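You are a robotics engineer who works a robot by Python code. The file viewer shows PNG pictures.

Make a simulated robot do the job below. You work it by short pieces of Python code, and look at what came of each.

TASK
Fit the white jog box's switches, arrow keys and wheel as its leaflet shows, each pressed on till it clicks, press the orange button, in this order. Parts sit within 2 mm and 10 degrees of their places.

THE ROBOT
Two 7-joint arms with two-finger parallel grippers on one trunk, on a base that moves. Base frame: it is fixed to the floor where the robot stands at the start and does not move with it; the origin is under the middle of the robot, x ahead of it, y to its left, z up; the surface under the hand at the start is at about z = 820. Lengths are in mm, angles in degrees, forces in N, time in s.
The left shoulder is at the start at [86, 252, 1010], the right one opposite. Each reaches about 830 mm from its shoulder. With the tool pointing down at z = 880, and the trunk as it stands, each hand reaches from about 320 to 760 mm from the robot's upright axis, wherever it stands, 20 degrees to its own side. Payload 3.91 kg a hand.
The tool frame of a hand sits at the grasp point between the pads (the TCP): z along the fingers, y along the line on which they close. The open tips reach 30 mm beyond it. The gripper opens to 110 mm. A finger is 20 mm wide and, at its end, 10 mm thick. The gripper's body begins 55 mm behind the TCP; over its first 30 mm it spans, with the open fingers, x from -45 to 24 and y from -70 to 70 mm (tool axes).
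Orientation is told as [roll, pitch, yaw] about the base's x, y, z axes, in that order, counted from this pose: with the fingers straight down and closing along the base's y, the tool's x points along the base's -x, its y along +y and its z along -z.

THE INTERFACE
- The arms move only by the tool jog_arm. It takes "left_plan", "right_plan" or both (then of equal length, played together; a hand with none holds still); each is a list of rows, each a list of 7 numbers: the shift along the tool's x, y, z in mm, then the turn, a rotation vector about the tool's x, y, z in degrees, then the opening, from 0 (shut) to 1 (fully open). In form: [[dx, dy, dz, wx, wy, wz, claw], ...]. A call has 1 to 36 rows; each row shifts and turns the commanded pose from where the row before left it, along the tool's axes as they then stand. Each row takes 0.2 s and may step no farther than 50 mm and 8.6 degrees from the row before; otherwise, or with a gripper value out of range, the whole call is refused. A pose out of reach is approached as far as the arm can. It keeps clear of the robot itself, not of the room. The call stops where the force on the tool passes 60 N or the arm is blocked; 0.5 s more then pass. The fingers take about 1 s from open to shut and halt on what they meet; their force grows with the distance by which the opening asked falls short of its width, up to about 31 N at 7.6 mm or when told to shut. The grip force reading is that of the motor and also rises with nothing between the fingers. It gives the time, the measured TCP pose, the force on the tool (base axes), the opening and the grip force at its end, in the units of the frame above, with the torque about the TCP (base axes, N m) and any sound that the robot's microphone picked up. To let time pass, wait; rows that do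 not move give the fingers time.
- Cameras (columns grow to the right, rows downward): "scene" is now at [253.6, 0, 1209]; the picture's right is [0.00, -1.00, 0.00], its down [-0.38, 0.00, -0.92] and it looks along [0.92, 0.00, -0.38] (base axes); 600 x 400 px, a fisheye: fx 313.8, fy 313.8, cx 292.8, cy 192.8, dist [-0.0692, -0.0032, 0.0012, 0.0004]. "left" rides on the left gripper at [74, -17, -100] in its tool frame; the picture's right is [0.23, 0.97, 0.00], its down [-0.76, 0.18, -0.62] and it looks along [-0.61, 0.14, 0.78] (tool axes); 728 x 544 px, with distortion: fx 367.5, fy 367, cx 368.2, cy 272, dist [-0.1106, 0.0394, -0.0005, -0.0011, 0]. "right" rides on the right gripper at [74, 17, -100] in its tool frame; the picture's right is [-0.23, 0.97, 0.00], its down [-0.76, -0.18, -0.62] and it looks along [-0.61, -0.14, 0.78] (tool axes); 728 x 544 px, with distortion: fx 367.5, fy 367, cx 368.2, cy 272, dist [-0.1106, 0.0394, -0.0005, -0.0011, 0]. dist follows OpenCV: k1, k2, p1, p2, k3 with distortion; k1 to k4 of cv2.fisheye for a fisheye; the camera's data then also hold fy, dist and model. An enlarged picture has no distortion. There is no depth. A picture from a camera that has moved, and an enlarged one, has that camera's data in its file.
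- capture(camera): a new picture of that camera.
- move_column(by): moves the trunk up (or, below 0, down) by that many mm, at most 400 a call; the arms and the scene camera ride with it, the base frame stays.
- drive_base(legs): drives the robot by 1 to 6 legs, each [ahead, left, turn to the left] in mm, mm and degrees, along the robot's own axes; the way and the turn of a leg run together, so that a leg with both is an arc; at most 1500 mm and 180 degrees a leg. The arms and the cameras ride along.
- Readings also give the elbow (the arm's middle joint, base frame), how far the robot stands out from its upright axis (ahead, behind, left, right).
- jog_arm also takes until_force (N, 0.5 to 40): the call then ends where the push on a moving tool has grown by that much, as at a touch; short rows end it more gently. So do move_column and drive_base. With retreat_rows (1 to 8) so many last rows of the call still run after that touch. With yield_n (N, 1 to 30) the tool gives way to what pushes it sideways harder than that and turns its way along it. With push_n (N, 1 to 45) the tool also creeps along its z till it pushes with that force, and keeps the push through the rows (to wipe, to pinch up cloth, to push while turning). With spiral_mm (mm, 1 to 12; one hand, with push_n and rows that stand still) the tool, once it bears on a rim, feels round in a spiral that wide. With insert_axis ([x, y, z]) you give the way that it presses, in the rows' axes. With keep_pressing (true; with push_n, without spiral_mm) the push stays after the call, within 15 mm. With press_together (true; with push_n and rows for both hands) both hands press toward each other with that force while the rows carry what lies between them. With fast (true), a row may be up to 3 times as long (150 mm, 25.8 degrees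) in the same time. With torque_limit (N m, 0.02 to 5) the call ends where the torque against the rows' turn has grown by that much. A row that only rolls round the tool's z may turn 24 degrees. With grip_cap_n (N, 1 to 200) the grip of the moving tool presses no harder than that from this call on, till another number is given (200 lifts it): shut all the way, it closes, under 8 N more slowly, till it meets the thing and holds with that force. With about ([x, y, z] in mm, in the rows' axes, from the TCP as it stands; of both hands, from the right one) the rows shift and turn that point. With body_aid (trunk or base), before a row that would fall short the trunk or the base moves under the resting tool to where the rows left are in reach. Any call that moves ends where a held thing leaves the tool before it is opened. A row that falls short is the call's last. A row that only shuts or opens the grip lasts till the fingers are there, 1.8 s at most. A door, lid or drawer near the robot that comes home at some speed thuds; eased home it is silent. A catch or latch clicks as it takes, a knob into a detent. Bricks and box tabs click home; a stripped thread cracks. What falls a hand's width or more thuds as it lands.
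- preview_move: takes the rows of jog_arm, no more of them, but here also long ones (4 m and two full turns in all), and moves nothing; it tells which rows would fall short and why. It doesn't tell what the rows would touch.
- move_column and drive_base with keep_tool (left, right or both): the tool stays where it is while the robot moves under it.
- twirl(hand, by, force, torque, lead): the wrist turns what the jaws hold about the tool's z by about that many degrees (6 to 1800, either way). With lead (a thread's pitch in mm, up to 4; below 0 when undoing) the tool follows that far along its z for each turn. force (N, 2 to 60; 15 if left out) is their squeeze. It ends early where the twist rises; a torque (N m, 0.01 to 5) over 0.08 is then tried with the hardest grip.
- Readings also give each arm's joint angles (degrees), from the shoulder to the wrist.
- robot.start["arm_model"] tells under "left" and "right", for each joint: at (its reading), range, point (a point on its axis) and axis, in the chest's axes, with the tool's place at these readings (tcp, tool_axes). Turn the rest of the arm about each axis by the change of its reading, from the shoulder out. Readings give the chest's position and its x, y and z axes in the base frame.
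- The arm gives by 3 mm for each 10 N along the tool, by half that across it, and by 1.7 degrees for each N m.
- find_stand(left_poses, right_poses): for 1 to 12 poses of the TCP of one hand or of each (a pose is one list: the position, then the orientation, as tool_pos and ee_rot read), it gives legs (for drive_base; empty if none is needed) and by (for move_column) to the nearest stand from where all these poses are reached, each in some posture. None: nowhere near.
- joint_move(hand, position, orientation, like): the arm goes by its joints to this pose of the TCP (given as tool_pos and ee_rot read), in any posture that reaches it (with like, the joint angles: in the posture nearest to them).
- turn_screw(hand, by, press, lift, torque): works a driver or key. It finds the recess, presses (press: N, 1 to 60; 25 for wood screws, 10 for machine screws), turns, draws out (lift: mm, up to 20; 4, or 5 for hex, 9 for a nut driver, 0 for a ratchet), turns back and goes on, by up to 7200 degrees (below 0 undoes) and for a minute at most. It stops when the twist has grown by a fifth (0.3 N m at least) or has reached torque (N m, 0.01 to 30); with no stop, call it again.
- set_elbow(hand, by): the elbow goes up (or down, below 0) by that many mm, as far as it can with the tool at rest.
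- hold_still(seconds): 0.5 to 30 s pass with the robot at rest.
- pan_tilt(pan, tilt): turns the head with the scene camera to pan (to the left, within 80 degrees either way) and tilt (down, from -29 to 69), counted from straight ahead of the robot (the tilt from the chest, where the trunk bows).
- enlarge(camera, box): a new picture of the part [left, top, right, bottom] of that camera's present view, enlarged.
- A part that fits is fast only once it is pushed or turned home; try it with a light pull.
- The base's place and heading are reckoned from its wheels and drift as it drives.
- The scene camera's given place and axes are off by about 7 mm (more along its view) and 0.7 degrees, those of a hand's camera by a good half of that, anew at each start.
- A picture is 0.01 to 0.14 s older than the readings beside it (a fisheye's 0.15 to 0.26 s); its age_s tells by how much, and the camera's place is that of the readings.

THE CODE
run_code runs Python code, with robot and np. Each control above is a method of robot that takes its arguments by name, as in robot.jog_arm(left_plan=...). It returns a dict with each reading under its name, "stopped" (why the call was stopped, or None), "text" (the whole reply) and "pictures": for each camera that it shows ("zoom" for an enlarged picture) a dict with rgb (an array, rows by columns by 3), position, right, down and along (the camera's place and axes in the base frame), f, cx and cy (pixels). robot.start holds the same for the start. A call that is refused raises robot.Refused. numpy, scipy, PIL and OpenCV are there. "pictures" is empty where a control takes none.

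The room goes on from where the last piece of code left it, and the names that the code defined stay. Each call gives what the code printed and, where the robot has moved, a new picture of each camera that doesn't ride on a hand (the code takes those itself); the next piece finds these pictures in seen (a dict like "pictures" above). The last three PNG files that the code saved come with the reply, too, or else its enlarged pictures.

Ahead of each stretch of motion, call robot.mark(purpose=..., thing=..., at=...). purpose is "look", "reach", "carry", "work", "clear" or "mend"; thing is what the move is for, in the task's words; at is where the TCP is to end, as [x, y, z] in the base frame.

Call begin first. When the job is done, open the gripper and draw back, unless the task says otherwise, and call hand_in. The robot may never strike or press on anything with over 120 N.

Request:
begin()

```text
The code runs in /workdir/runs/start0.
time: 0.0
left_tool_pos: [431.4, -17.3, 1204.1]
left_ee_rot: [0.1, -0.1, 0.0]
left_contact_force: [-0.8, -0.1, 0.2]
left_torque: [-0.03, 0.01, -0.01]
left_grip_width: 110.0
left_finger_force: 0.1
left_joint angles: [169.5, 1.4, -83.4, 61.1, 128.4, -115.2, 71.2]
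left_elbow: [323.0, 230.0, 1245.8]
right_tool_pos: [385.4, -394.3, 1130.4]
right_ee_rot: [0.0, -0.1, 0.0]
right_contact_force: [0.6, -0.2, 0.0]
right_torque: [-0.01, -0.01, 0.0]
right_grip_width: 109.9
right_finger_force: 0.1
right_joint angles: [33.1, 126.1, 31.3, 100.9, 132.5, -105.7, 28.0]
right_elbow: [119.5, -512.7, 1219.7]
trunk travel left (down, up): [-270.0, 244.0]
robot x, y, heading: [0.4, 1.4, -0.2]
stands out: [478.0, 319.0, 310.0, 592.0]
chest position: [69.3, 0.1, 1022.5]
chest axes: [[0.8174, 0.0, -0.5761], [0.0, 1.0, 0.0], [0.5761, 0.0, 0.8174]]
head pan, tilt: [0.0, 22.6]
at 0 s; pictures: scene
```

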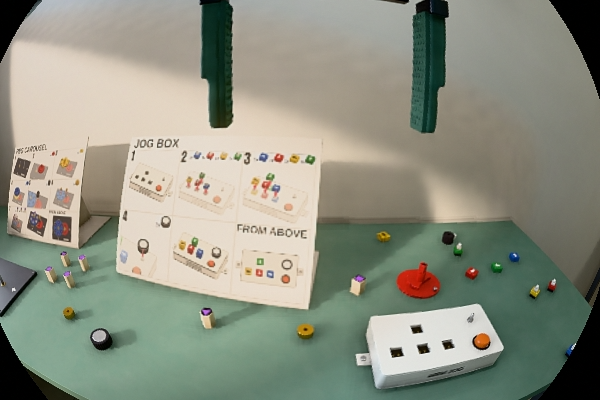

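```python
from PIL import Image
import cv2
print(robot.start.keys())
p=robot.start['pictures']['scene']
print({k:v for k,v in p.items() if k!='rgb'})
r=robot.enlarge(camera='scene',box=[110,130,330,315]); print(r['text'])
print({k:(v if k!='rgb' else v.shape) for k,v in r['pictures']['zoom'].items()})
r=robot.enlarge(camera='scene',box=[340,215,600,400])
```

```text
dict_keys(['stopped', 'text', 'time', 'left_tool_pos', 'left_ee_rot', 'left_contact_force', 'left_torque', 'left_grip_width', 'left_finger_force', 'left_joint angles', 'left_elbow', 'right_tool_pos', 'right_ee_rot', 'right_contact_force', 'right_torque', 'right_grip_width', 'right_finger_force', 'right_joint angles', 'right_elbow', 'trunk travel left (down, up)', 'robot x, y, heading', 'stands out', 'chest position', 'chest axes', 'head pan, tilt', 'pictures', 'arm_model'])
{'position': array([ 253.6,    0. , 1209. ]), 'right': array([ 0., -1.,  0.]), 'down': array([-0.3842,  0.    , -0.9233]), 'along': array([ 0.9233,  0.    , -0.3842]), 'f': 313.8, 'cx': 292.8, 'cy': 192.8, 'fy': 313.8, 'dist': array([-0.0692, -0.0032,  0.0012,  0.0004]), 'model': 'fisheye', 'age_s': 0.194}
2.20 times; it has an f, cx and cy of its own
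{'position': array([ 253.6,    0. , 1209. ]), 'right': array([ 0., -1.,  0.]), 'down': array([-0.3842,  0.    , -0.9233]), 'along': array([ 0.9233,  0.    , -0.3842]), 'f': 691.2, 'cx': 511.8, 'cy': 211.2, 'age_s': 0.194, 'rgb': (600, 600, 3)}
at 0 s; pictures: 002_zoom.png, 003_zoom.png
```

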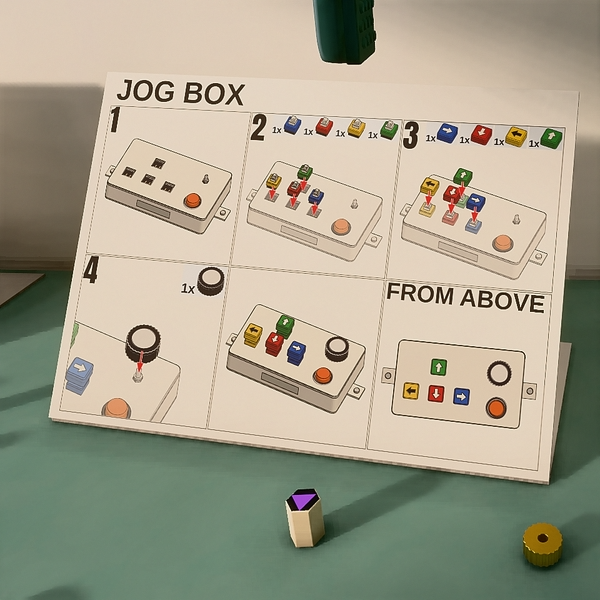

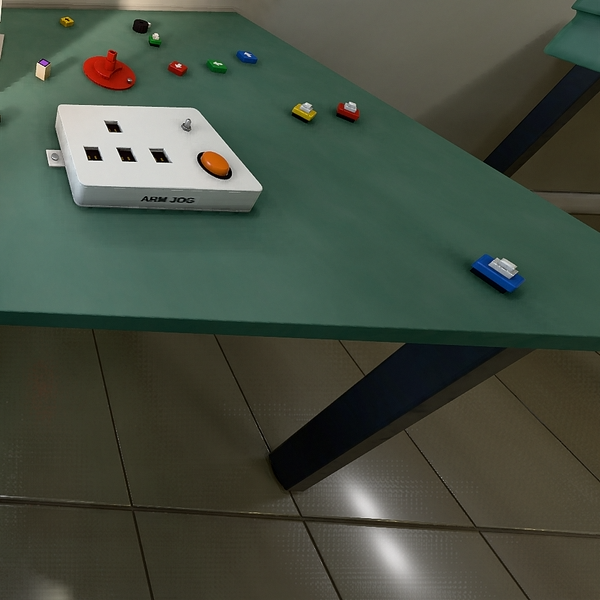

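```python
r=robot.enlarge(camera='scene',box=[175,145,250,220])
r=robot.enlarge(camera='scene',box=[240,145,320,225])
r=robot.enlarge(camera='scene',box=[232,222,312,302])
```

```text
at 0 s; pictures: 004_zoom.png, 005_zoom.png, 006_zoom.png
```

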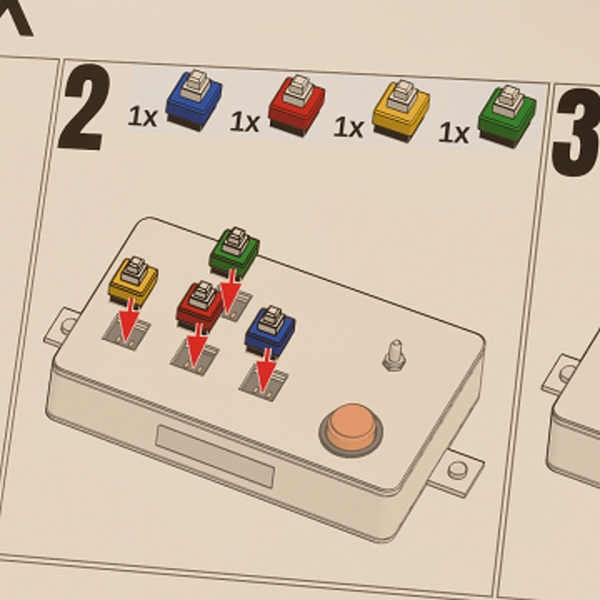

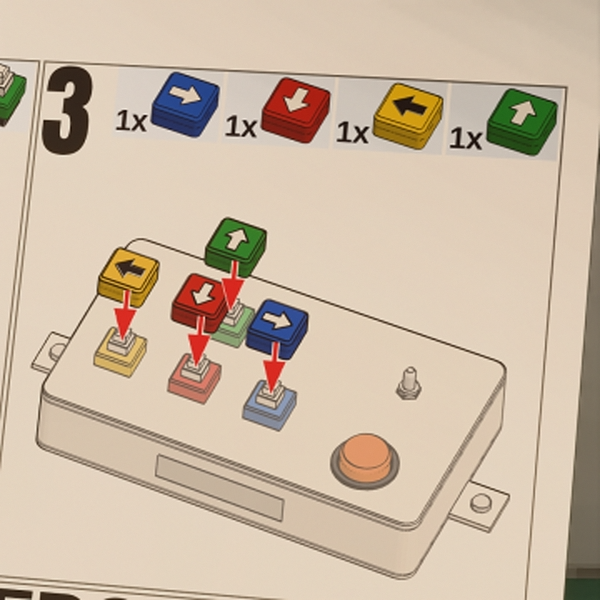

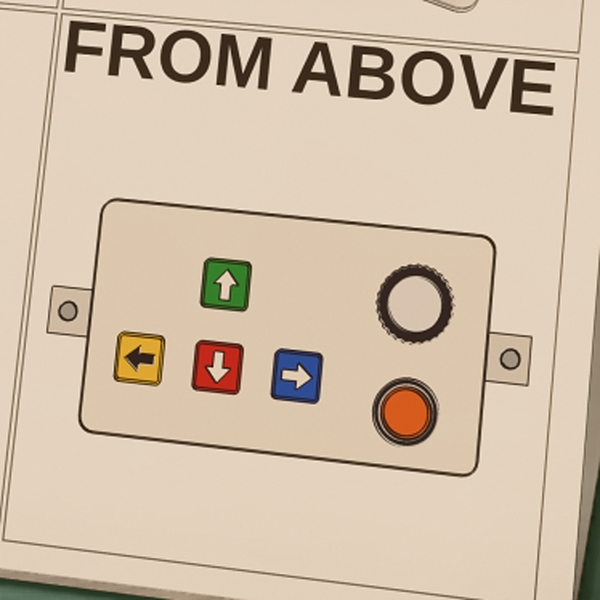

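```python
r=robot.enlarge(camera='scene',box=[115,145,185,215])
r=robot.enlarge(camera='scene',box=[115,208,185,288])
r=robot.enlarge(camera='scene',box=[165,215,240,295])
```

```text
at 0 s; pictures: 007_zoom.png, 008_zoom.png, 009_zoom.png
```

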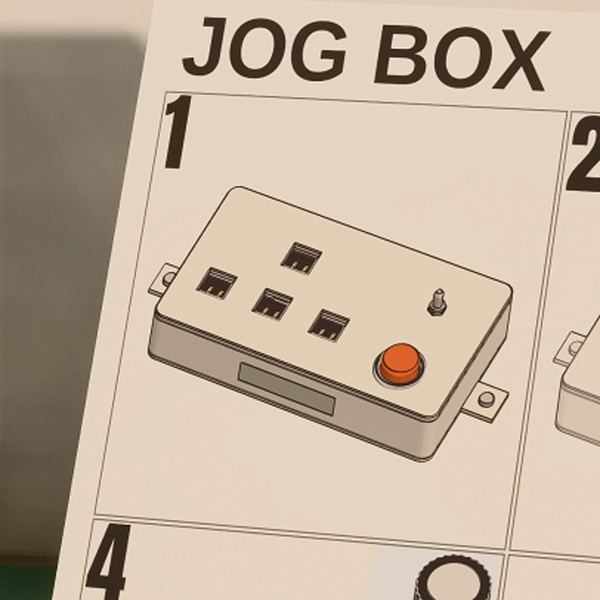

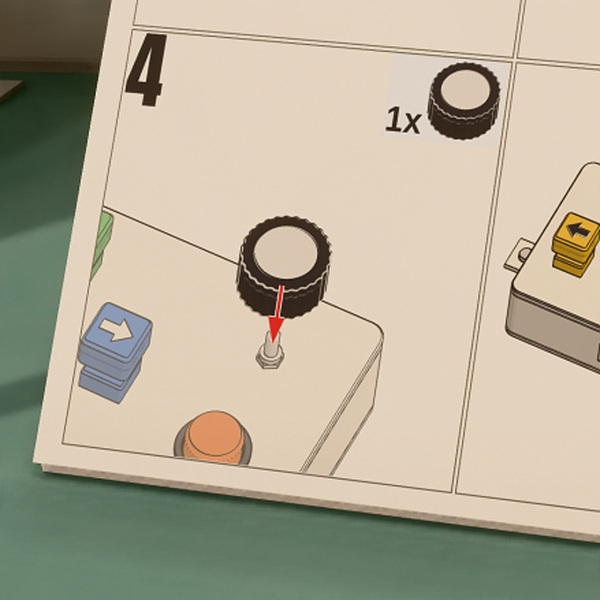

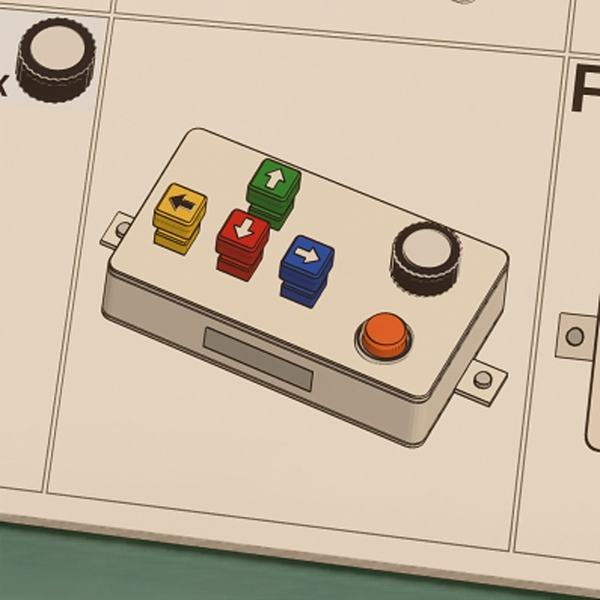

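```python
Z={}
Z['box']=robot.enlarge(camera='scene',box=[365,275,505,400])['pictures']['zoom']
Z['p1']=robot.enlarge(camera='scene',box=[435,220,535,290])['pictures']['zoom']
Z['p2']=robot.enlarge(camera='scene',box=[515,265,575,310])['pictures']['zoom']
```

```text
at 0 s; pictures: 010_zoom.png, 011_zoom.png, 012_zoom.png
```

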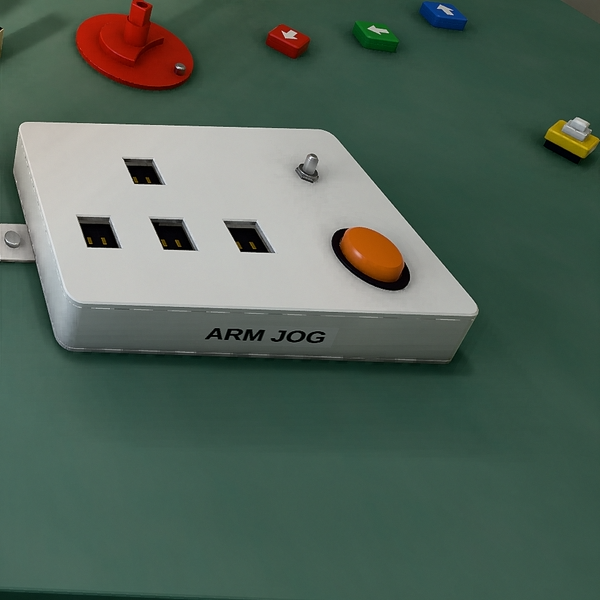

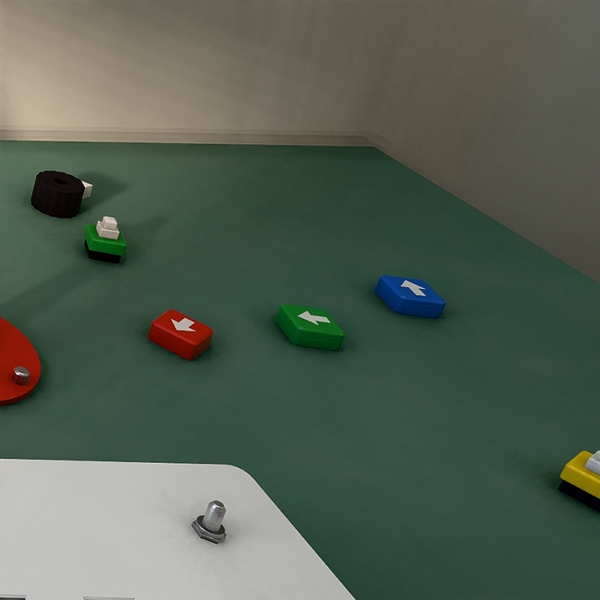

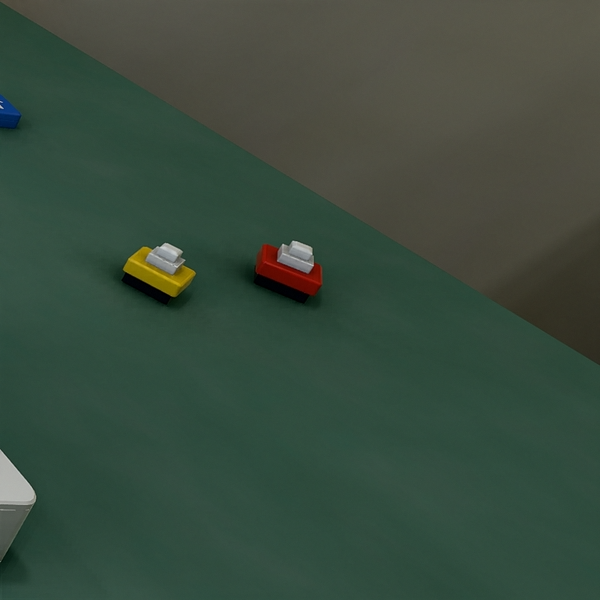

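```python
L0=robot.capture(camera='left')['pictures']['left']; R0=robot.capture(camera='right')['pictures']['right']
Image.fromarray(L0['rgb']).save('L0.png');Image.fromarray(R0['rgb']).save('R0.png')
print({k:v for k,v in R0.items() if k!='rgb'})
print(robot.start['arm_model']['right'])
```

```text
{'position': array([ 312.2, -378.5, 1231.6]), 'right': array([ 2.261e-01,  9.741e-01, -7.000e-04]), 'down': array([ 0.762 , -0.1764,  0.623 ]), 'along': array([ 0.6068, -0.1415, -0.7821]), 'f': 367.5, 'cx': 368.2, 'cy': 272.0, 'fy': 367.0, 'dist': array([-0.1106,  0.0394, -0.0005, -0.0011,  0.    ]), 'model': 'radial', 'age_s': 0.045}
{'at': [33.15, 126.06, 31.27, 100.85, 132.54, -105.71, 28.01], 'range': [[-66.0, 170.0], [-23.0, 147.0], [-147.0, 147.0], [2.0, 144.0], [-164.0, 164.0], [-115.0, 115.0], [-172.0, 172.0]], 'point': [[20.0, -182.0, 0.0], [20.0, -252.0, 0.0], [-12.1, -332.7, 49.2], [-72.5, -511.9, 188.6], [-26.4, -489.5, 277.6], [86.1, -395.0, 426.2], [117.8, -395.0, 381.3]], 'axis': [[0.0, -1.0, 0.0], [-0.8373, 0.0, -0.5468], [-0.3219, -0.8084, 0.4928], [-0.8124, 0.5031, 0.2947], [0.5381, 0.4523, 0.7112], [0.3838, -0.8828, 0.271], [0.5767, 0.0, -0.817]], 'slides': [False, False, False, False, False, False, False], 'tcp': [195.6, -395.0, 271.0], 'tool_axes': [[-0.817, -0.0002, -0.5767], [-0.0001, 1.0, -0.0001], [0.5767, 0.0, -0.817]]}
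at 0 s; pictures: L0.png, R0.png
```

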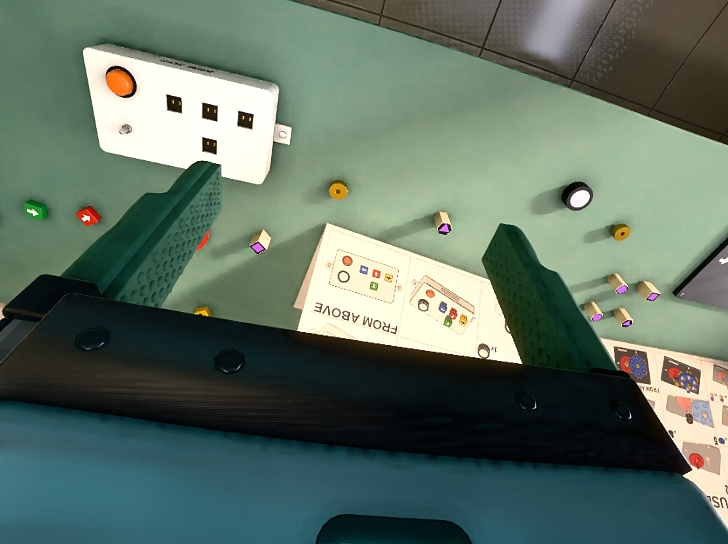

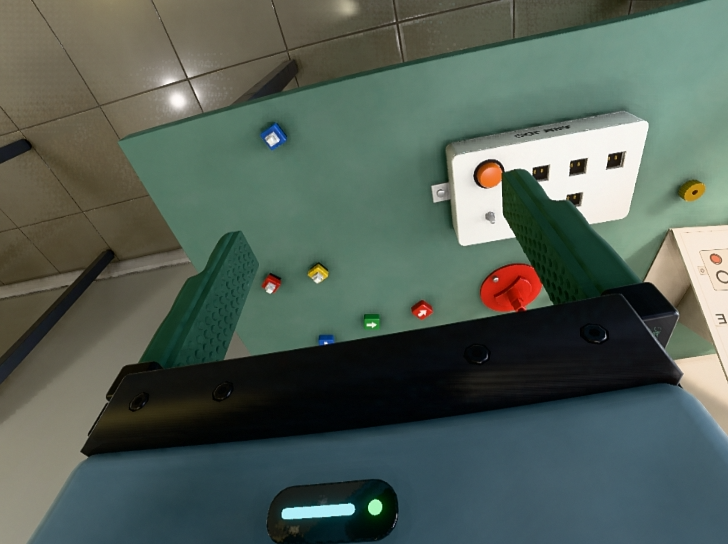

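```python
Z['wheel']=robot.enlarge(camera='scene',box=[76,313,126,363])['pictures']['zoom']
Z['ykey']=robot.enlarge(camera='scene',box=[358,212,408,262])['pictures']['zoom']
Z['blk']=robot.enlarge(camera='scene',box=[430,215,480,265])['pictures']['zoom']
```

```text
at 0 s; pictures: 015_zoom.png, 016_zoom.png, 017_zoom.png
```

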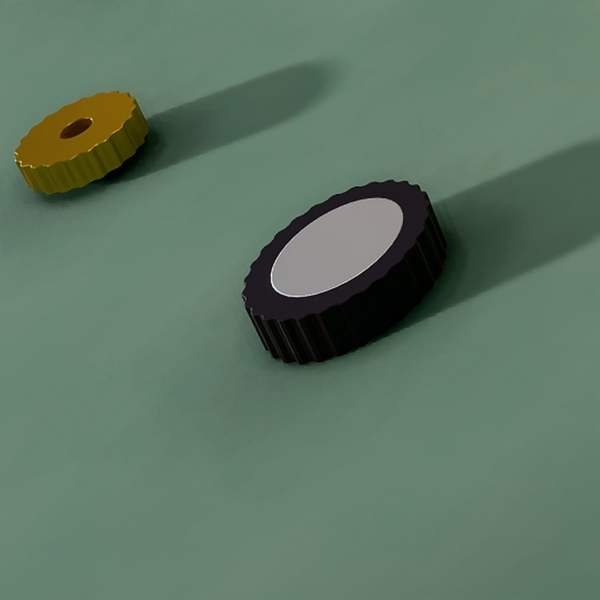

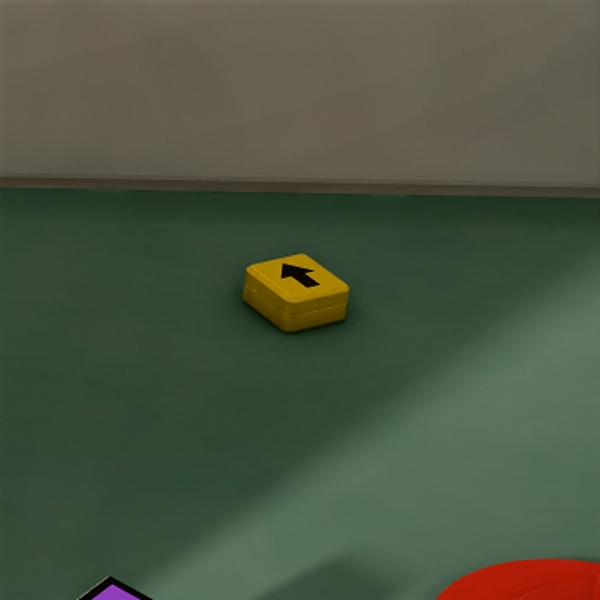

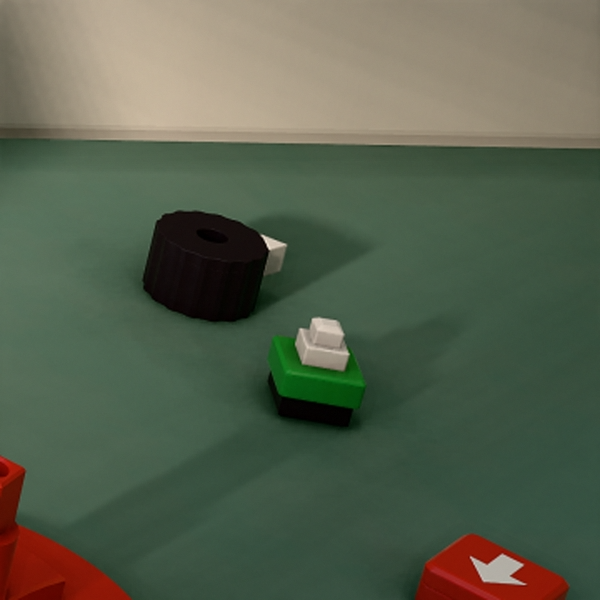

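```python
Z['Lbox']=robot.enlarge(camera='left',box=[70,10,300,210])['pictures']['zoom']
Z['Rbox']=robot.enlarge(camera='right',box=[430,80,660,270])['pictures']['zoom']
Z['Rparts']=robot.enlarge(camera='right',box=[250,220,450,360])['pictures']['zoom']
```

```text
at 0 s; pictures: 018_zoom.png, 019_zoom.png, 020_zoom.png
```

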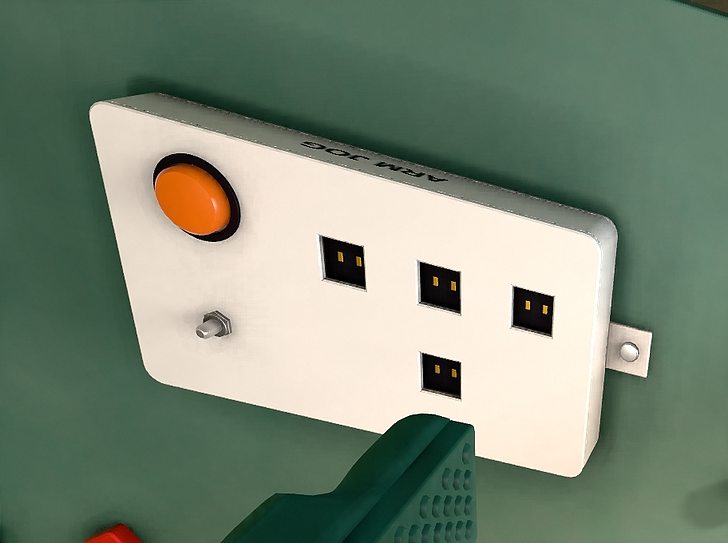

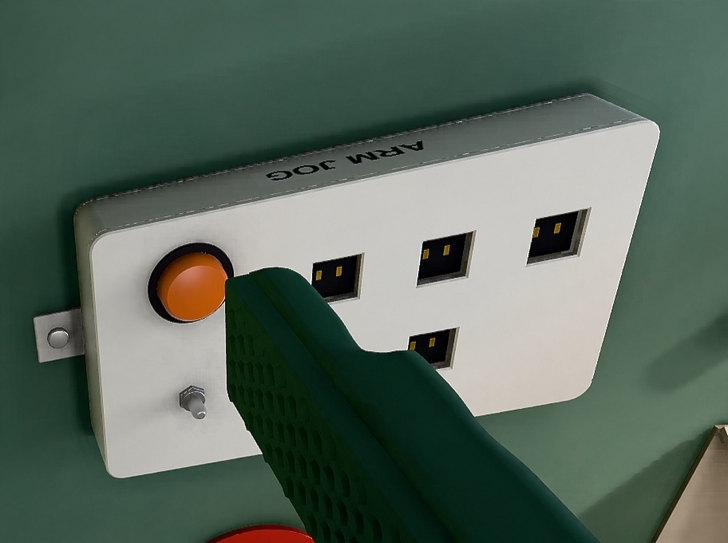

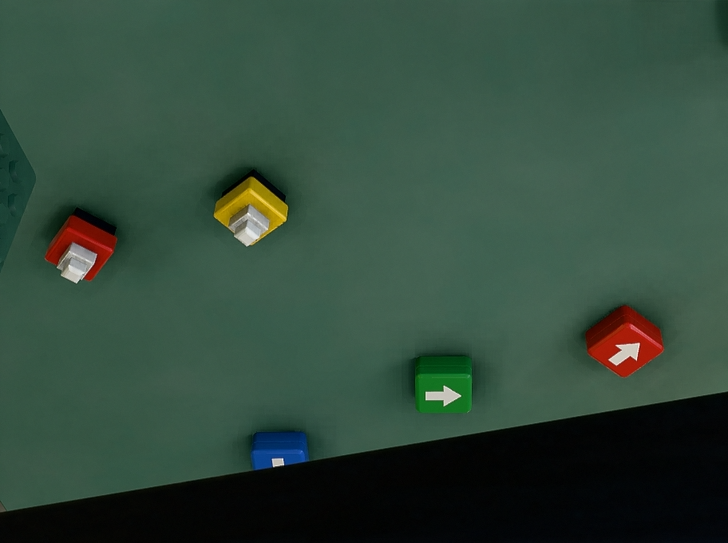

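```python
from scipy.spatial.transform import Rotation as Rot
from scipy.optimize import least_squares
np.set_printoptions(precision=2,suppress=True,linewidth=150)
S0=robot.start['pictures']['scene']
def Kof(p): return np.array([[p['f'],0,p['cx']],[0,p.get('fy',p['f']),p['cy']],[0,0,1.]])
def Rc(p):
    M=np.stack([p['right'],p['down'],p['along']],1); U,_,V=np.linalg.svd(M); return U@V
def ray(p,u,v):
    pt=np.array([[[u,v]]],float)
    if p.get('model')=='fisheye': x,y=cv2.fisheye.undistortPoints(pt,Kof(p),np.array(p['dist']).reshape(4,1))[0,0]
    elif p.get('model')=='radial': x,y=cv2.undistortPointsIter(pt,Kof(p),np.array(p['dist']),None,None,(3,50,1e-9))[0,0]
    else: x,y=(u-p['cx'])/p['f'],(v-p['cy'])/p['f']
    d=Rc(p)@np.array([x,y,1.]); return np.array(p['position'],float),d/np.linalg.norm(d)
def proj(p,P):
    P=np.atleast_2d(np.array(P,float)); q=(P-p['position'])@Rc(p)
    if p.get('model')=='fisheye': return cv2.fisheye.projectPoints(q.reshape(-1,1,3),np.zeros(3),np.zeros(3),Kof(p),np.array(p['dist']).reshape(4,1))[0].reshape(-1,2)
    if p.get('model')=='radial': return cv2.projectPoints(q.reshape(-1,1,3),np.zeros(3),np.zeros(3),Kof(p),np.array(p['dist']))[0].reshape(-1,2)
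    return np.stack([p['cx']+p['f']*q[:,0]/q[:,2],p['cy']+p['f']*q[:,1]/q[:,2]],1)
def onz(p,u,v,z):
    o,d=ray(p,u,v); return o+d*(z-o[2])/d[2]
def tri(*obs):
    A=np.zeros((3,3));b=np.zeros(3);rs=[ray(*o) for o in obs]
    for o,d in rs:
        M=np.eye(3)-np.outer(d,d);A+=M;b+=M@o
    X=np.linalg.solve(A,b)
    return X,[round(float(np.linalg.norm((np.eye(3)-np.outer(d,d))@(X-o))),1) for o,d in rs]
print('hole Y',tri((Z['Lbox'],533,311),(Z['Rbox'],559,236),(Z['box'],99,233)))
print('hole R',tri((Z['Lbox'],440,287),(Z['Rbox'],446,260),(Z['box'],174,235)))
print('hole B',tri((Z['Lbox'],343,261),(Z['Rbox'],337,280),(Z['box'],249,237)))
print('hole G',tri((Z['Lbox'],441,375),(Z['Rbox'],432,351),(Z['box'],144,171)))
print('shaft top',tri((Z['Lbox'],201,332),(Z['Rbox'],199,414),(Z['box'],312,157)))
print('button',tri((Z['Lbox'],188,200),(Z['Rbox'],193,289),(Z['box'],373,250)))
print('Y sw top',tri((Z['Rparts'],248,234),(Z['p2'],171,249)))
print('R sw top',tri((Z['Rparts'],73,272),(Z['p2'],301,247)))
print('B sw',tri((R0,272,140),(Z['p2'] if 0 else S0,572,350)))
print('G key',tri((Z['Rparts'],443,396),(Z['p1'],312,317),(L0,34,212)))
print('R key',tri((Z['Rparts'],625,352),(Z['p1'],183,324),(L0,88,217)))
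print('wheel',tri((L0,579,198),(Z['wheel'],338,247)))
for n,(pp,u,v,z) in dict(Bkey=(Z['p1'],412,288,828),Ykey=(Z['ykey'],297,275,828),Gsw=(Z['blk'],326,323,840),blk=(Z['blk'],211,235,835)).items(): print(n,onz(pp,u,v,z))
```

```text
hole Y (array([ 510.39, -147.6 ,  859.9 ]), [1.5, 0.4, 1.2])
hole R (array([ 509.49, -189.56,  860.36]), [1.2, 0.7, 1.3])
hole B (array([ 507.81, -231.26,  861.16]), [1.4, 0.8, 1.5])
hole G (array([ 550.38, -190.22,  861.53]), [1.5, 0.5, 1.2])
shaft top (array([ 548.29, -290.01,  876.93]), [1.8, 0.6, 1.7])
button (array([ 494.75, -289.31,  869.  ]), [1.5, 0.8, 1.6])
Y sw top (array([ 599.61, -515.96,  854.46]), [2.6, 2.6])
R sw top (array([ 601.32, -586.19,  855.  ]), [3.2, 3.2])
B sw (array([ 410.88, -510.97,  835.08]), [5.9, 5.9])
G key (array([ 717.68, -468.67,  839.91]), [1.5, 3.2, 2.3])
R key (array([ 711.16, -388.61,  838.22]), [1.0, 1.7, 1.1])
wheel (array([515.5 , 314.4 , 843.97]), [3.5, 3.5])
Bkey [ 755.71 -565.22  828.  ]
Ykey [ 899.54 -225.22  828.  ]
Gsw [ 816.4 -404.3  840. ]
blk [ 874.56 -401.45  835.  ]
at 0 s; pictures: none, as the robot has not moved
```

```python
print('table edge',onz(R0,121,140,822),onz(R0,500,45,822),onz(R0,700,6,822),onz(L0,300,3,822),onz(L0,720,140,822))
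print('leaflet base',onz(S0,117,273,822),onz(S0,308,309,822),tri((S0,308,309),(L0,326,224),(R0,672,229)))
print('leaflet top rays', [onz(S0,322,139,z) for z in (1000,1050,1100)])
print('back edge',onz(S0,400,222,822),onz(S0,510,220,822))
print('red thing',tri((S0,423,265),(R0,521,308)))
print('tab',tri((Z['Lbox'],629,352),(Z['box'],12,238)))
poses=[[410,-511,860,0,0,0],[600,-516,860,0,0,45],[601,-586,860,0,0,-20],[816,-404,860,0,0,0],[711,-389,860,0,0,0],[718,-469,860,0,0,0],[745,-560,860,0,0,0],[885,-222,860,0,0,0],[510,-148,900,0,0,0],[510,-148,900,0,0,-90],[508,-231,900,0,0,90],[495,-289,900,0,0,0]]
r=robot.find_stand(right_poses=poses); print(r['text'])
r=robot.find_stand(right_poses=poses,left_poses=[[515,314,860,0,0,0],[548,-290,910,0,0,-45]]); print(r['text'])
```

```text
table edge [ 375.41 -686.59  822.  ] [ 379.89 -260.64  822.  ] [386.38 -71.79 822.  ] [ 382.32 -105.92  822.  ] [393.8  474.48 822.  ]
leaflet base [722.2  388.58 822.  ] [653.81 -26.63 822.  ] (array([650.18, -28.73, 826.28]), [2.4, 4.2, 2.4])
leaflet top rays [array([1179.86,  -88.41, 1000.  ]), array([ 958.27,  -67.26, 1050.  ]), array([ 736.67,  -46.11, 1100.  ])]
back edge [ 975.49 -293.57  822.  ] [ 955.6  -699.55  822.  ]
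red thing (array([ 704.44, -250.38,  870.26]), [0.8, 0.8])
tab (array([ 534.6 , -108.23,  820.92]), [1.6, 1.6])
legs: [[150.0, 0.0, 0.0], [0.0, 0.0, 15.0]]
by: -100.0
legs: None
by: None
at 0 s; pictures: scene
```

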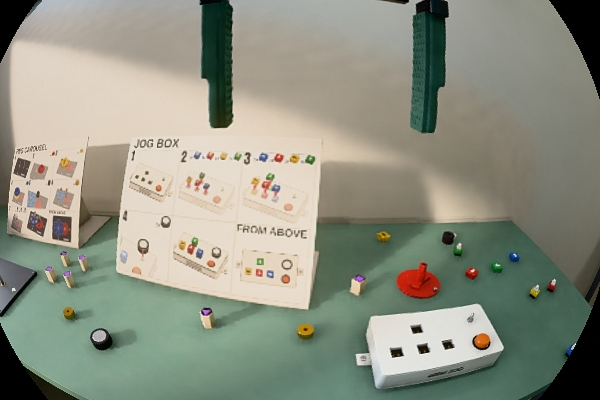

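```python
AM=robot.start['arm_model']
R_DEF=np.diag([-1.,1,-1])
def Rtool(e): return Rot.from_euler('xyz',e,degrees=True).as_matrix()@R_DEF
def Eul(R): return Rot.from_matrix(R@R_DEF.T).as_euler('xyz',degrees=True)
def fk(hand,q,allp=False):
    m=AM[hand];T=np.eye(4);pts=[]
    for i in range(7):
        a=np.array(m['axis'][i]);a=a/np.linalg.norm(a);p=np.array(m['point'][i])
        pts.append((T@np.r_[p,1])[:3])
        R=Rot.from_rotvec(a*np.radians(q[i]-m['at'][i])).as_matrix()
        J=np.eye(4);J[:3,:3]=R;J[:3,3]=p-R@p;T=T@J
    P=(T@np.r_[m['tcp'],1])[:3];R=T[:3,:3]@np.array(m['tool_axes']).T
    return (P,R,np.array(pts)) if allp else (P,R)
st=robot.start
C=np.array(st['chest position']);CA=np.array(st['chest axes']).T
for h in('left','right'):
    P,R,pts=fk(h,st[h+'_joint angles'],True);print(C+CA@P,Eul(CA@R));print(C+pts@CA.T, AM[h]['range'])
def ik(hand,P,e,C,CA,q0,tries=1):
    rg=np.array(AM[hand]['range']);Pc=CA.T@(np.array(P)-C);Rt=CA.T@Rtool(e);best=None
    mid=rg.mean(1);half=(rg[:,1]-rg[:,0])/2
    for t in range(tries):
        qq=np.clip(np.array(q0,float)+(np.random.randn(7)*50 if t else 0),rg[:,0]+1,rg[:,1]-1)
        def f(q):
            p,R=fk(hand,q);return np.r_[p-Pc,Rot.from_matrix(R@Rt.T).as_rotvec()*300,0.5*((q-mid)/half)**3]
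        s=least_squares(f,qq,bounds=(rg[:,0],rg[:,1]),max_nfev=60)
        if best is None or s.cost<best.cost:best=s
    q=best.x;return q,np.linalg.norm(best.fun[:6]),np.min(np.minimum(q-rg[:,0],rg[:,1]-q))
def stand(dx,dy,th,dz):
    Rz=Rot.from_euler('z',th,degrees=True).as_matrix();return Rz@C+[dx,dy,dz],Rz@CA
for s in [(150,0,15,-100),(150,-100,0,0),(150,-100,0,-80),(170,-150,0,0)]:
    c,ca=stand(*s);print(s)
    for p in poses:
        q,e,m=ik('right',p[:3],p[3:],c,ca,st['right_joint angles']);print('  ',p,q.round(0),round(e,1),round(m))
```

```text
[ 430.87  -17.61 1203.67] [ 0.11 -0.06 -0.06]
[[  85.65  182.1  1010.98]
 [  85.65  252.1  1010.98]
 [ 157.04  254.52 1080.68]
 [ 321.82  230.46 1246.43]
 [ 369.97  161.11 1305.05]
 [ 430.71  -18.07 1393.73]
 [ 430.75  -17.92 1338.63]] [[-66.0, 170.0], [-23.0, 147.0], [-147.0, 147.0], [2.0, 144.0], [-164.0, 164.0], [-115.0, 115.0], [-172.0, 172.0]]
[ 385.39 -394.69 1131.13] [-0.09 -0.02  0.06]
[[  85.65 -181.9  1010.98]
 [  85.65 -251.9  1010.98]
 [  87.81 -332.56 1069.74]
 [ 118.87 -511.65 1218.59]
 [ 207.85 -489.11 1264.68]
 [ 385.37 -394.38 1321.07]
 [ 385.39 -394.47 1266.11]] [[-66.0, 170.0], [-23.0, 147.0], [-147.0, 147.0], [2.0, 144.0], [-164.0, 164.0], [-115.0, 115.0], [-172.0, 172.0]]
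(150, 0, 15, -100)
   [410, -511, 860, 0, 0, 0] [ 115.  145.  -61.  127.  111. -103.    2.] 0.0 2
   [600, -516, 860, 0, 0, 45] [ 78. 120. -41. 103. 112. -91. -37.] 0.0 24
   [601, -586, 860, 0, 0, -20] [ 74. 121. -44.  90. 114. -89.  14.] 0.0 26
   [816, -404, 860, 0, 0, 0] [ -4. 125.  29.  67. 120. -87.  11.] 0.0 22
   [711, -389, 860, 0, 0, 0] [ 28. 116.   8.  98. 115. -87.  25.] 0.0 28
   [718, -469, 860, 0, 0, 0] [ 33. 114.  -0.  87. 114. -89.  12.] 0.0 26
   [745, -560, 860, 0, 0, 0] [ 18. 113.   8.  63. 115. -91.  -7.] 0.0 24
   [885, -222, 860, 0, 0, 0] [-31. 142.  66.  51. 110. -95.  26.] 0.0 5
   [510, -148, 900, 0, 0, 0] [ 17. 125.  53. 138. 133. -83.  82.] 0.0 6
   [510, -148, 900, 0, 0, -90] [ 32. 135.  34. 138. 140. -73. 161.] 0.0 6
   [508, -231, 900, 0, 0, 90] [ 43. 113.  27. 140. 131. -93. -20.] 0.0 4
   [495, -289, 900, 0, 0, 0] [ 74. 120.  -8. 140. 132. -92.  53.] 0.0 4
(150, -100, 0, 0)
   [410, -511, 860, 0, 0, 0] [-61.  71. 105. 144. 100. -94.  36.] 14.2 0
   [600, -516, 860, 0, 0, 45] [  5. 114.  24. 114. 106. -75. -13.] 0.0 30
   [601, -586, 860, 0, 0, -20] [ 13. 110.  14. 105. 106. -77.  40.] 0.0 37
   [816, -404, 860, 0, 0, 0] [-43. 147.  74.  60. 103. -86.  25.] 0.0 0
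   [711, -389, 860, 0, 0, 0] [-29. 134.  59.  95. 107. -78.  42.] 0.0 13
   [718, -469, 860, 0, 0, 0] [-22. 131.  47.  89. 112. -74.  29.] 0.0 16
   [745, -560, 860, 0, 0, 0] [-22. 131.  39.  73. 118. -75.  11.] 0.0 16
   [885, -222, 860, 0, 0, 0] [-52. 147.  90.  77.  91. -80.  45.] 124.6 0
   [510, -148, 900, 0, 0, 0] [-39. 147.  90. 130. 105. -84.  97.] 43.5 0
   [510, -148, 900, 0, 0, -90] [-22. 147.  73. 127. 116. -71. 172.] 60.7 0
   [508, -231, 900, 0, 0, 90] [-24. 142.  75. 134. 111. -77.   0.] 0.0 5
   [495, -289, 900, 0, 0, 0] [-16. 131.  66. 140. 112. -76.  83.] 0.0 4
(150, -100, 0, -80)
   [410, -511, 860, 0, 0, 0] [ 105.  110.  -45.  142.  115. -100.   37.] 0.0 2
   [600, -516, 860, 0, 0, 45] [ 13. 116.  27. 110. 114. -84. -15.] 0.0 31
   [601, -586, 860, 0, 0, -20] [ 21. 115.  15. 102. 114. -85.  37.] 0.0 30
   [816, -404, 860, 0, 0, 0] [ -43.  147.   90.   58.   95. -100.   25.] 5.1 0
   [711, -389, 860, 0, 0, 0] [-20. 136.  59.  91. 114. -85.  40.] 0.0 11
   [718, -469, 860, 0, 0, 0] [-15. 132.  49.  86. 116. -84.  27.] 0.0 15
   [745, -560, 860, 0, 0, 0] [-17. 132.  45.  68. 118. -86.  10.] 0.0 15
   [885, -222, 860, 0, 0, 0] [-44. 147.  90.  77.  96. -84.  44.] 130.9 0
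   [510, -148, 900, 0, 0, 0] [-25. 147.  90. 125. 120. -84.  92.] 43.9 0
   [510, -148, 900, 0, 0, -90] [-14. 147.  78. 124. 126. -77. 172.] 50.7 0
   [508, -231, 900, 0, 0, 90] [-14. 142.  79. 127. 124. -83.  -6.] 0.0 5
   [495, -289, 900, 0, 0, 0] [ -5. 132.  70. 133. 126. -83.  77.] 0.0 11
(170, -150, 0, 0)
   [410, -511, 860, 0, 0, 0] [-66.  78. 111. 144. 105. -95.  43.] 53.6 0
   [600, -516, 860, 0, 0, 45] [  3. 116.  28. 122. 106. -73.  -2.] 0.0 22
   [601, -586, 860, 0, 0, -20] [ 15. 111.  15. 115. 105. -76.  50.] 0.0 29
   [816, -404, 860, 0, 0, 0] [-47. 147.  83.  69.  97. -90.  35.] 0.0 0
   [711, -389, 860, 0, 0, 0] [-30. 138.  63. 100. 106. -77.  51.] 0.0 9
   [718, -469, 860, 0, 0, 0] [-25. 131.  54.  97. 108. -76.  39.] 0.0 16
   [745, -560, 860, 0, 0, 0] [-20. 130.  42.  84. 114. -74.  21.] 0.0 17
   [885, -222, 860, 0, 0, 0] [-52. 147.  90.  84.  91. -78.  51.] 140.4 0
   [510, -148, 900, 0, 0, 0] [-38. 147.  90. 133. 106. -79.  99.] 86.6 0
   [510, -148, 900, 0, 0, -90] [-24. 147.  76. 128. 117. -68. 172.] 102.4 0
   [508, -231, 900, 0, 0, 90] [-37. 147.  90. 134. 107. -85.  11.] 16.8 0
   [495, -289, 900, 0, 0, 0] [-21. 141.  75. 140. 112. -75.  94.] 0.0 4
at 0 s; pictures: none, as the robot has not moved
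```

```python
Z['leg']=robot.enlarge(camera='scene',box=[340,215,600,400])['pictures']['zoom']
print('leg foot',onz(Z['leg'],285,480,0),onz(R0,295,72,0))
def ang(p,a,b,z):
    A=onz(p,*a,z);B=onz(p,*b,z);return np.degrees(np.arctan2(B[1]-A[1],B[0]-A[0])),(A+B)/2
print('R',ang(Z['Rparts'],(611,362),(640,344),836));print('G',ang(Z['Rparts'],(426,396),(461,396),836))
print('B',ang(Z['p1'],(421,294),(404,280),836));print('Y',ang(Z['ykey'],(311,286),(284,262),836))
print('G',ang(Z['p1'],(329,321),(298,314),836))
poses=[[410,-511,860,0,0,0],[600,-516,860,0,0,30],[816,-404,865,0,0,0],[711,-389,855,0,0,20],[745,-560,855,0,0,-10],[870,-218,855,0,0,20],[870,-218,960,0,0,20],[510,-148,890,0,0,0],[510,-148,960,0,0,0],[508,-231,900,0,0,0],[550,-190,900,0,0,0]]
import time,itertools
t0=time.time();res=[]
for s in itertools.product([80,120,160],[0,50,100],[0,15,30],[-100,0]):
    c,ca=stand(*s);ms=[]
    for i in (0,2,5,7):
        p=poses[i];q,e,m=ik('right',p[:3],p[3:],c,ca,[20,120,20,100,115,-88,20]);ms.append(round(m-e))
    res.append((min(ms),s,ms))
    if time.time()-t0>100:break
for x in sorted(res)[::-1][:14]:print(x)
```

```text
leg foot [ 411.15 -644.71    0.  ] [ 454.21 -641.92    0.  ]
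R (np.float64(120.41519391412986), array([ 715.28, -388.12,  836.  ]))
G (np.float64(76.9764682696856), array([ 723.53, -468.58,  836.  ]))
B (np.float64(-5.6370353213766125), array([ 746.24, -554.52,  836.  ]))
Y (np.float64(16.512524595761132), array([ 886.68, -220.81,  836.  ]))
G (np.float64(64.86218478637295), array([ 717.08, -470.66,  836.  ]))
(6, (120, 100, 15, -100), [8, 18, 6, 8])
(4, (120, 50, 15, -100), [6, 21, 4, 8])
(2, (160, 100, 15, -100), [3, 24, 14, 2])
(1, (160, 50, 15, -100), [1, 23, 10, 2])
(1, (160, 0, 15, -100), [1, 24, 9, 3])
(1, (120, 0, 15, 0), [5, 23, 5, 1])
(1, (120, 0, 15, -100), [6, 21, 1, 10])
(0, (80, 100, 30, -100), [0, 7, 22, 8])
(-2, (120, 100, 15, 0), [8, 24, 11, -2])
(-3, (120, 50, 15, 0), [6, 22, 8, -3])
(-6, (80, 100, 30, 0), [-6, 28, 26, -4])
(-8, (80, 100, 15, 0), [14, -5, -8, 7])
(-8, (80, 50, 15, 0), [12, 15, -8, 7])
(-10, (80, 50, 30, -100), [-10, 19, 22, 6])
at 0 s; pictures: 024_zoom.png
```

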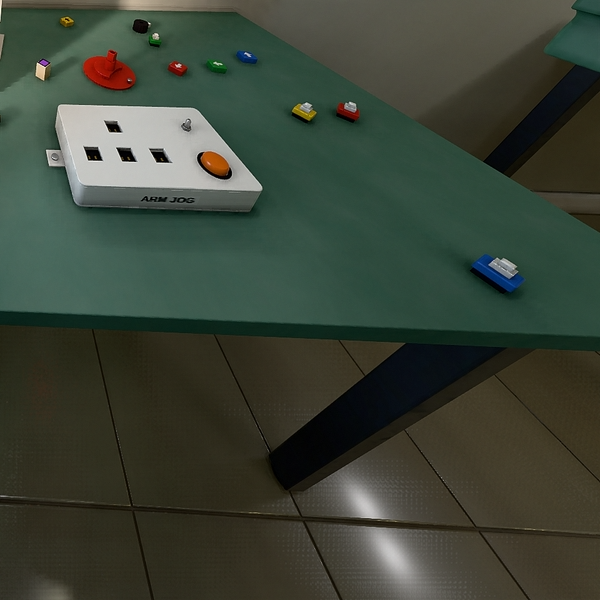

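```python
robot.mark(purpose='reach',thing='switches',at=[599,-201,1030])
r=robot.move_column(by=-100);print(r['text'])
C=np.array(r['chest position']);CA=np.array(r['chest axes']).T
res=[]
for s in itertools.product([100,125,150],[40,80,120],[10,15,20],[0]):
    c,ca=stand(*s);ms=[]
    for i in (0,2,4,5,7):
        p=poses[i];q,e,m=ik('right',p[:3],p[3:],c,ca,[20,120,20,100,115,-88,20]);ms.append(round(m-e))
    res.append((min(ms),s,ms))
for x in sorted(res)[::-1][:10]:print(x)
```

```text
time: 1.8
left_tool_pos: [465.6, -17.4, 1070.4]
left_ee_rot: [-0.1, 4.4, 0.0]
left_contact_force: [-0.7, -0.6, 0.1]
left_torque: [-0.03, 0.03, -0.01]
left_grip_width: 110.0
left_finger_force: 0.1
left_joint angles: [169.4, 1.9, -82.1, 62.7, 127.6, -115.0, 72.5]
left_elbow: [365.6, 234.1, 1120.0]
right_tool_pos: [384.8, -394.2, 1032.2]
right_ee_rot: [-0.1, -0.2, 0.0]
right_contact_force: [-0.5, -0.3, 0.7]
right_torque: [-0.03, -0.02, -0.02]
right_grip_width: 109.9
right_finger_force: 0.1
right_joint angles: [43.9, 124.4, 29.1, 104.6, 133.4, -107.0, 29.7]
right_elbow: [126.1, -517.3, 1112.4]
trunk travel left (down, up): [-170.0, 344.0]
robot x, y, heading: [0.3, 1.4, -0.2]
stands out: [531.0, 324.0, 312.0, 598.0]
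chest position: [93.8, 0.9, 923.0]
chest axes: [[0.759, -0.0001, -0.6511], [0.0, 1.0, -0.0001], [0.6511, 0.0, 0.759]]
head pan, tilt: [0.0, 22.6]
the left hand was carried 36.0 mm aside
(5, (100, 40, 15, 0), [6, 21, 19, 5, 8])
(4, (125, 80, 15, 0), [4, 23, 18, 13, 4])
(4, (125, 80, 10, 0), [9, 19, 17, 4, 7])
(3, (150, 120, 10, 0), [8, 21, 5, 11, 3])
(3, (150, 80, 10, 0), [6, 23, 20, 9, 3])
(3, (150, 40, 10, 0), [5, 22, 23, 6, 3])
(3, (125, 40, 15, 0), [3, 24, 22, 11, 4])
(1, (150, 120, 15, 0), [2, 24, 7, 19, 1])
(1, (125, 40, 10, 0), [9, 19, 21, 1, 7])
(1, (100, 80, 20, 0), [1, 20, 3, 17, 5])
at 2 s; pictures: scene
```

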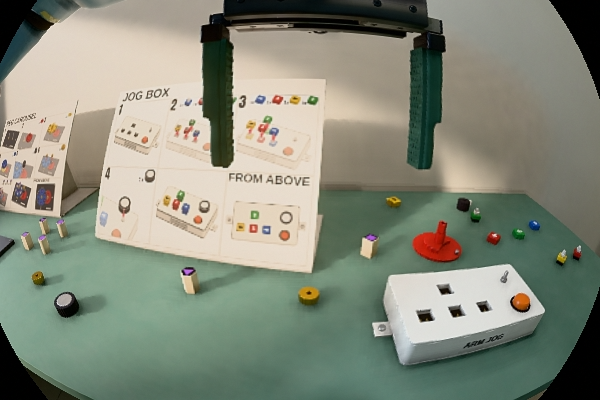

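```python
CUR=r
def cap(cam): return robot.capture(camera=cam)['pictures'][cam]
def zoomat(cam,P,half,pic=None):
    pic=pic or cap(cam); u,v=proj(pic,P)[0]; H,W=pic['rgb'].shape[:2]
    hv=half*H/W if cam!='scene' else half
    b=[max(0,u-half),max(0,v-hv),min(W,u+half),min(H,v+hv)]
    return robot.enlarge(camera=cam,box=[int(round(x)) for x in b])['pictures']['zoom']
R1=cap('right');S1=cap('scene');L1=cap('left')
Z['Bsw1']=zoomat('right',[408,-512,838],60,R1)
Z['YR1']=zoomat('scene',[600,-550,838],25,S1)
Z['holes1']=zoomat('scene',[520,-190,860],50,S1)
```

```text
at 2 s; pictures: 030_zoom.png, 031_zoom.png, 032_zoom.png
```

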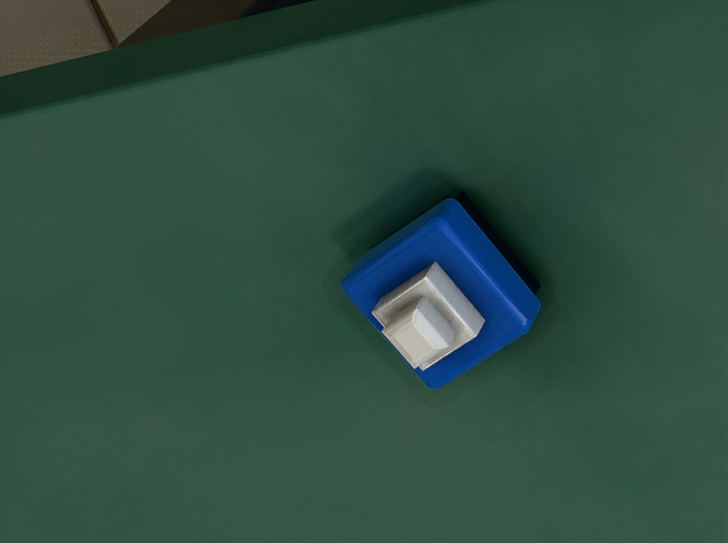

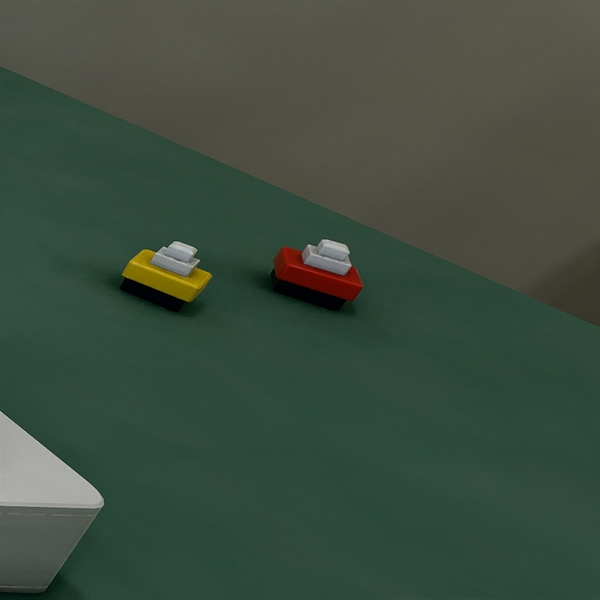

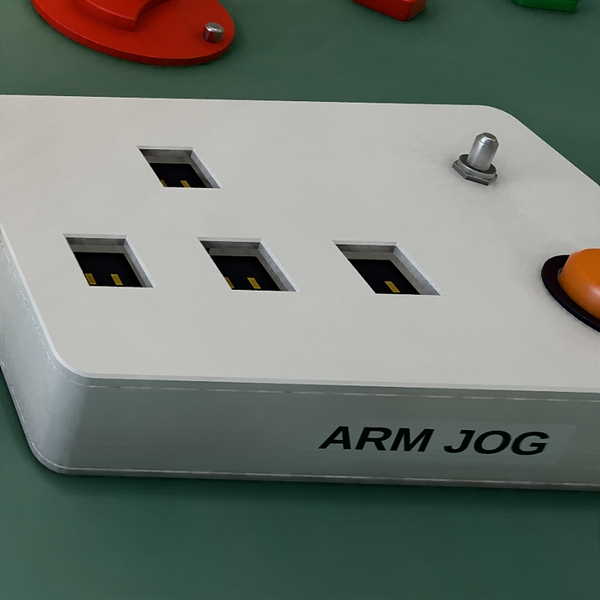

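```python
th=14;d=Rot.from_euler('z',-th/2,degrees=True).as_matrix()[:2,:2]@np.array([112,65])
robot.mark(purpose='reach',thing='switches',at=[580,-224,1032])
r=robot.drive_base(legs=[[float(d[0]),float(d[1]),th]]);print(r['text'])
robot.mark(purpose='look',thing='jog box',at=[float(x) for x in r['right_tool_pos']])
r=robot.pan_tilt(pan=-62,tilt=35);CUR=r
R2=cap('right');L2=cap('left');S2=cap('scene')
Image.fromarray(L2['rgb']).save('L.png');Image.fromarray(R2['rgb']).save('R.png')
```

```text
time: 3.6
left_tool_pos: [570.2, 159.6, 1070.9]
left_ee_rot: [-0.1, 4.5, 13.9]
left_contact_force: [-0.4, -0.1, 0.7]
left_torque: [-0.02, -0.01, 0.0]
left_grip_width: 110.0
left_finger_force: 0.2
left_joint angles: [169.3, 1.9, -82.2, 62.7, 127.6, -114.9, 72.5]
left_elbow: [411.1, 382.0, 1121.2]
right_tool_pos: [580.4, -226.0, 1030.9]
right_ee_rot: [0.0, 0.0, 13.8]
right_contact_force: [0.2, -0.1, 0.5]
right_torque: [-0.02, -0.02, -0.01]
right_grip_width: 109.9
right_finger_force: 0.0
right_joint angles: [43.8, 124.4, 29.1, 104.6, 133.4, -106.9, 29.7]
right_elbow: [356.6, -408.3, 1112.0]
trunk travel left (down, up): [-172.0, 343.0]
robot x, y, heading: [114.1, 63.7, 14.1]
stands out: [532.0, 324.0, 311.0, 599.0]
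chest position: [202.2, 87.6, 922.6]
chest axes: [[0.7368, 0.1818, -0.6513], [-0.2395, 0.9709, 0.0001], [0.6323, 0.1559, 0.7589]]
head pan, tilt: [0.0, 22.6]
at 5 s; pictures: scene, L.png, R.png
```

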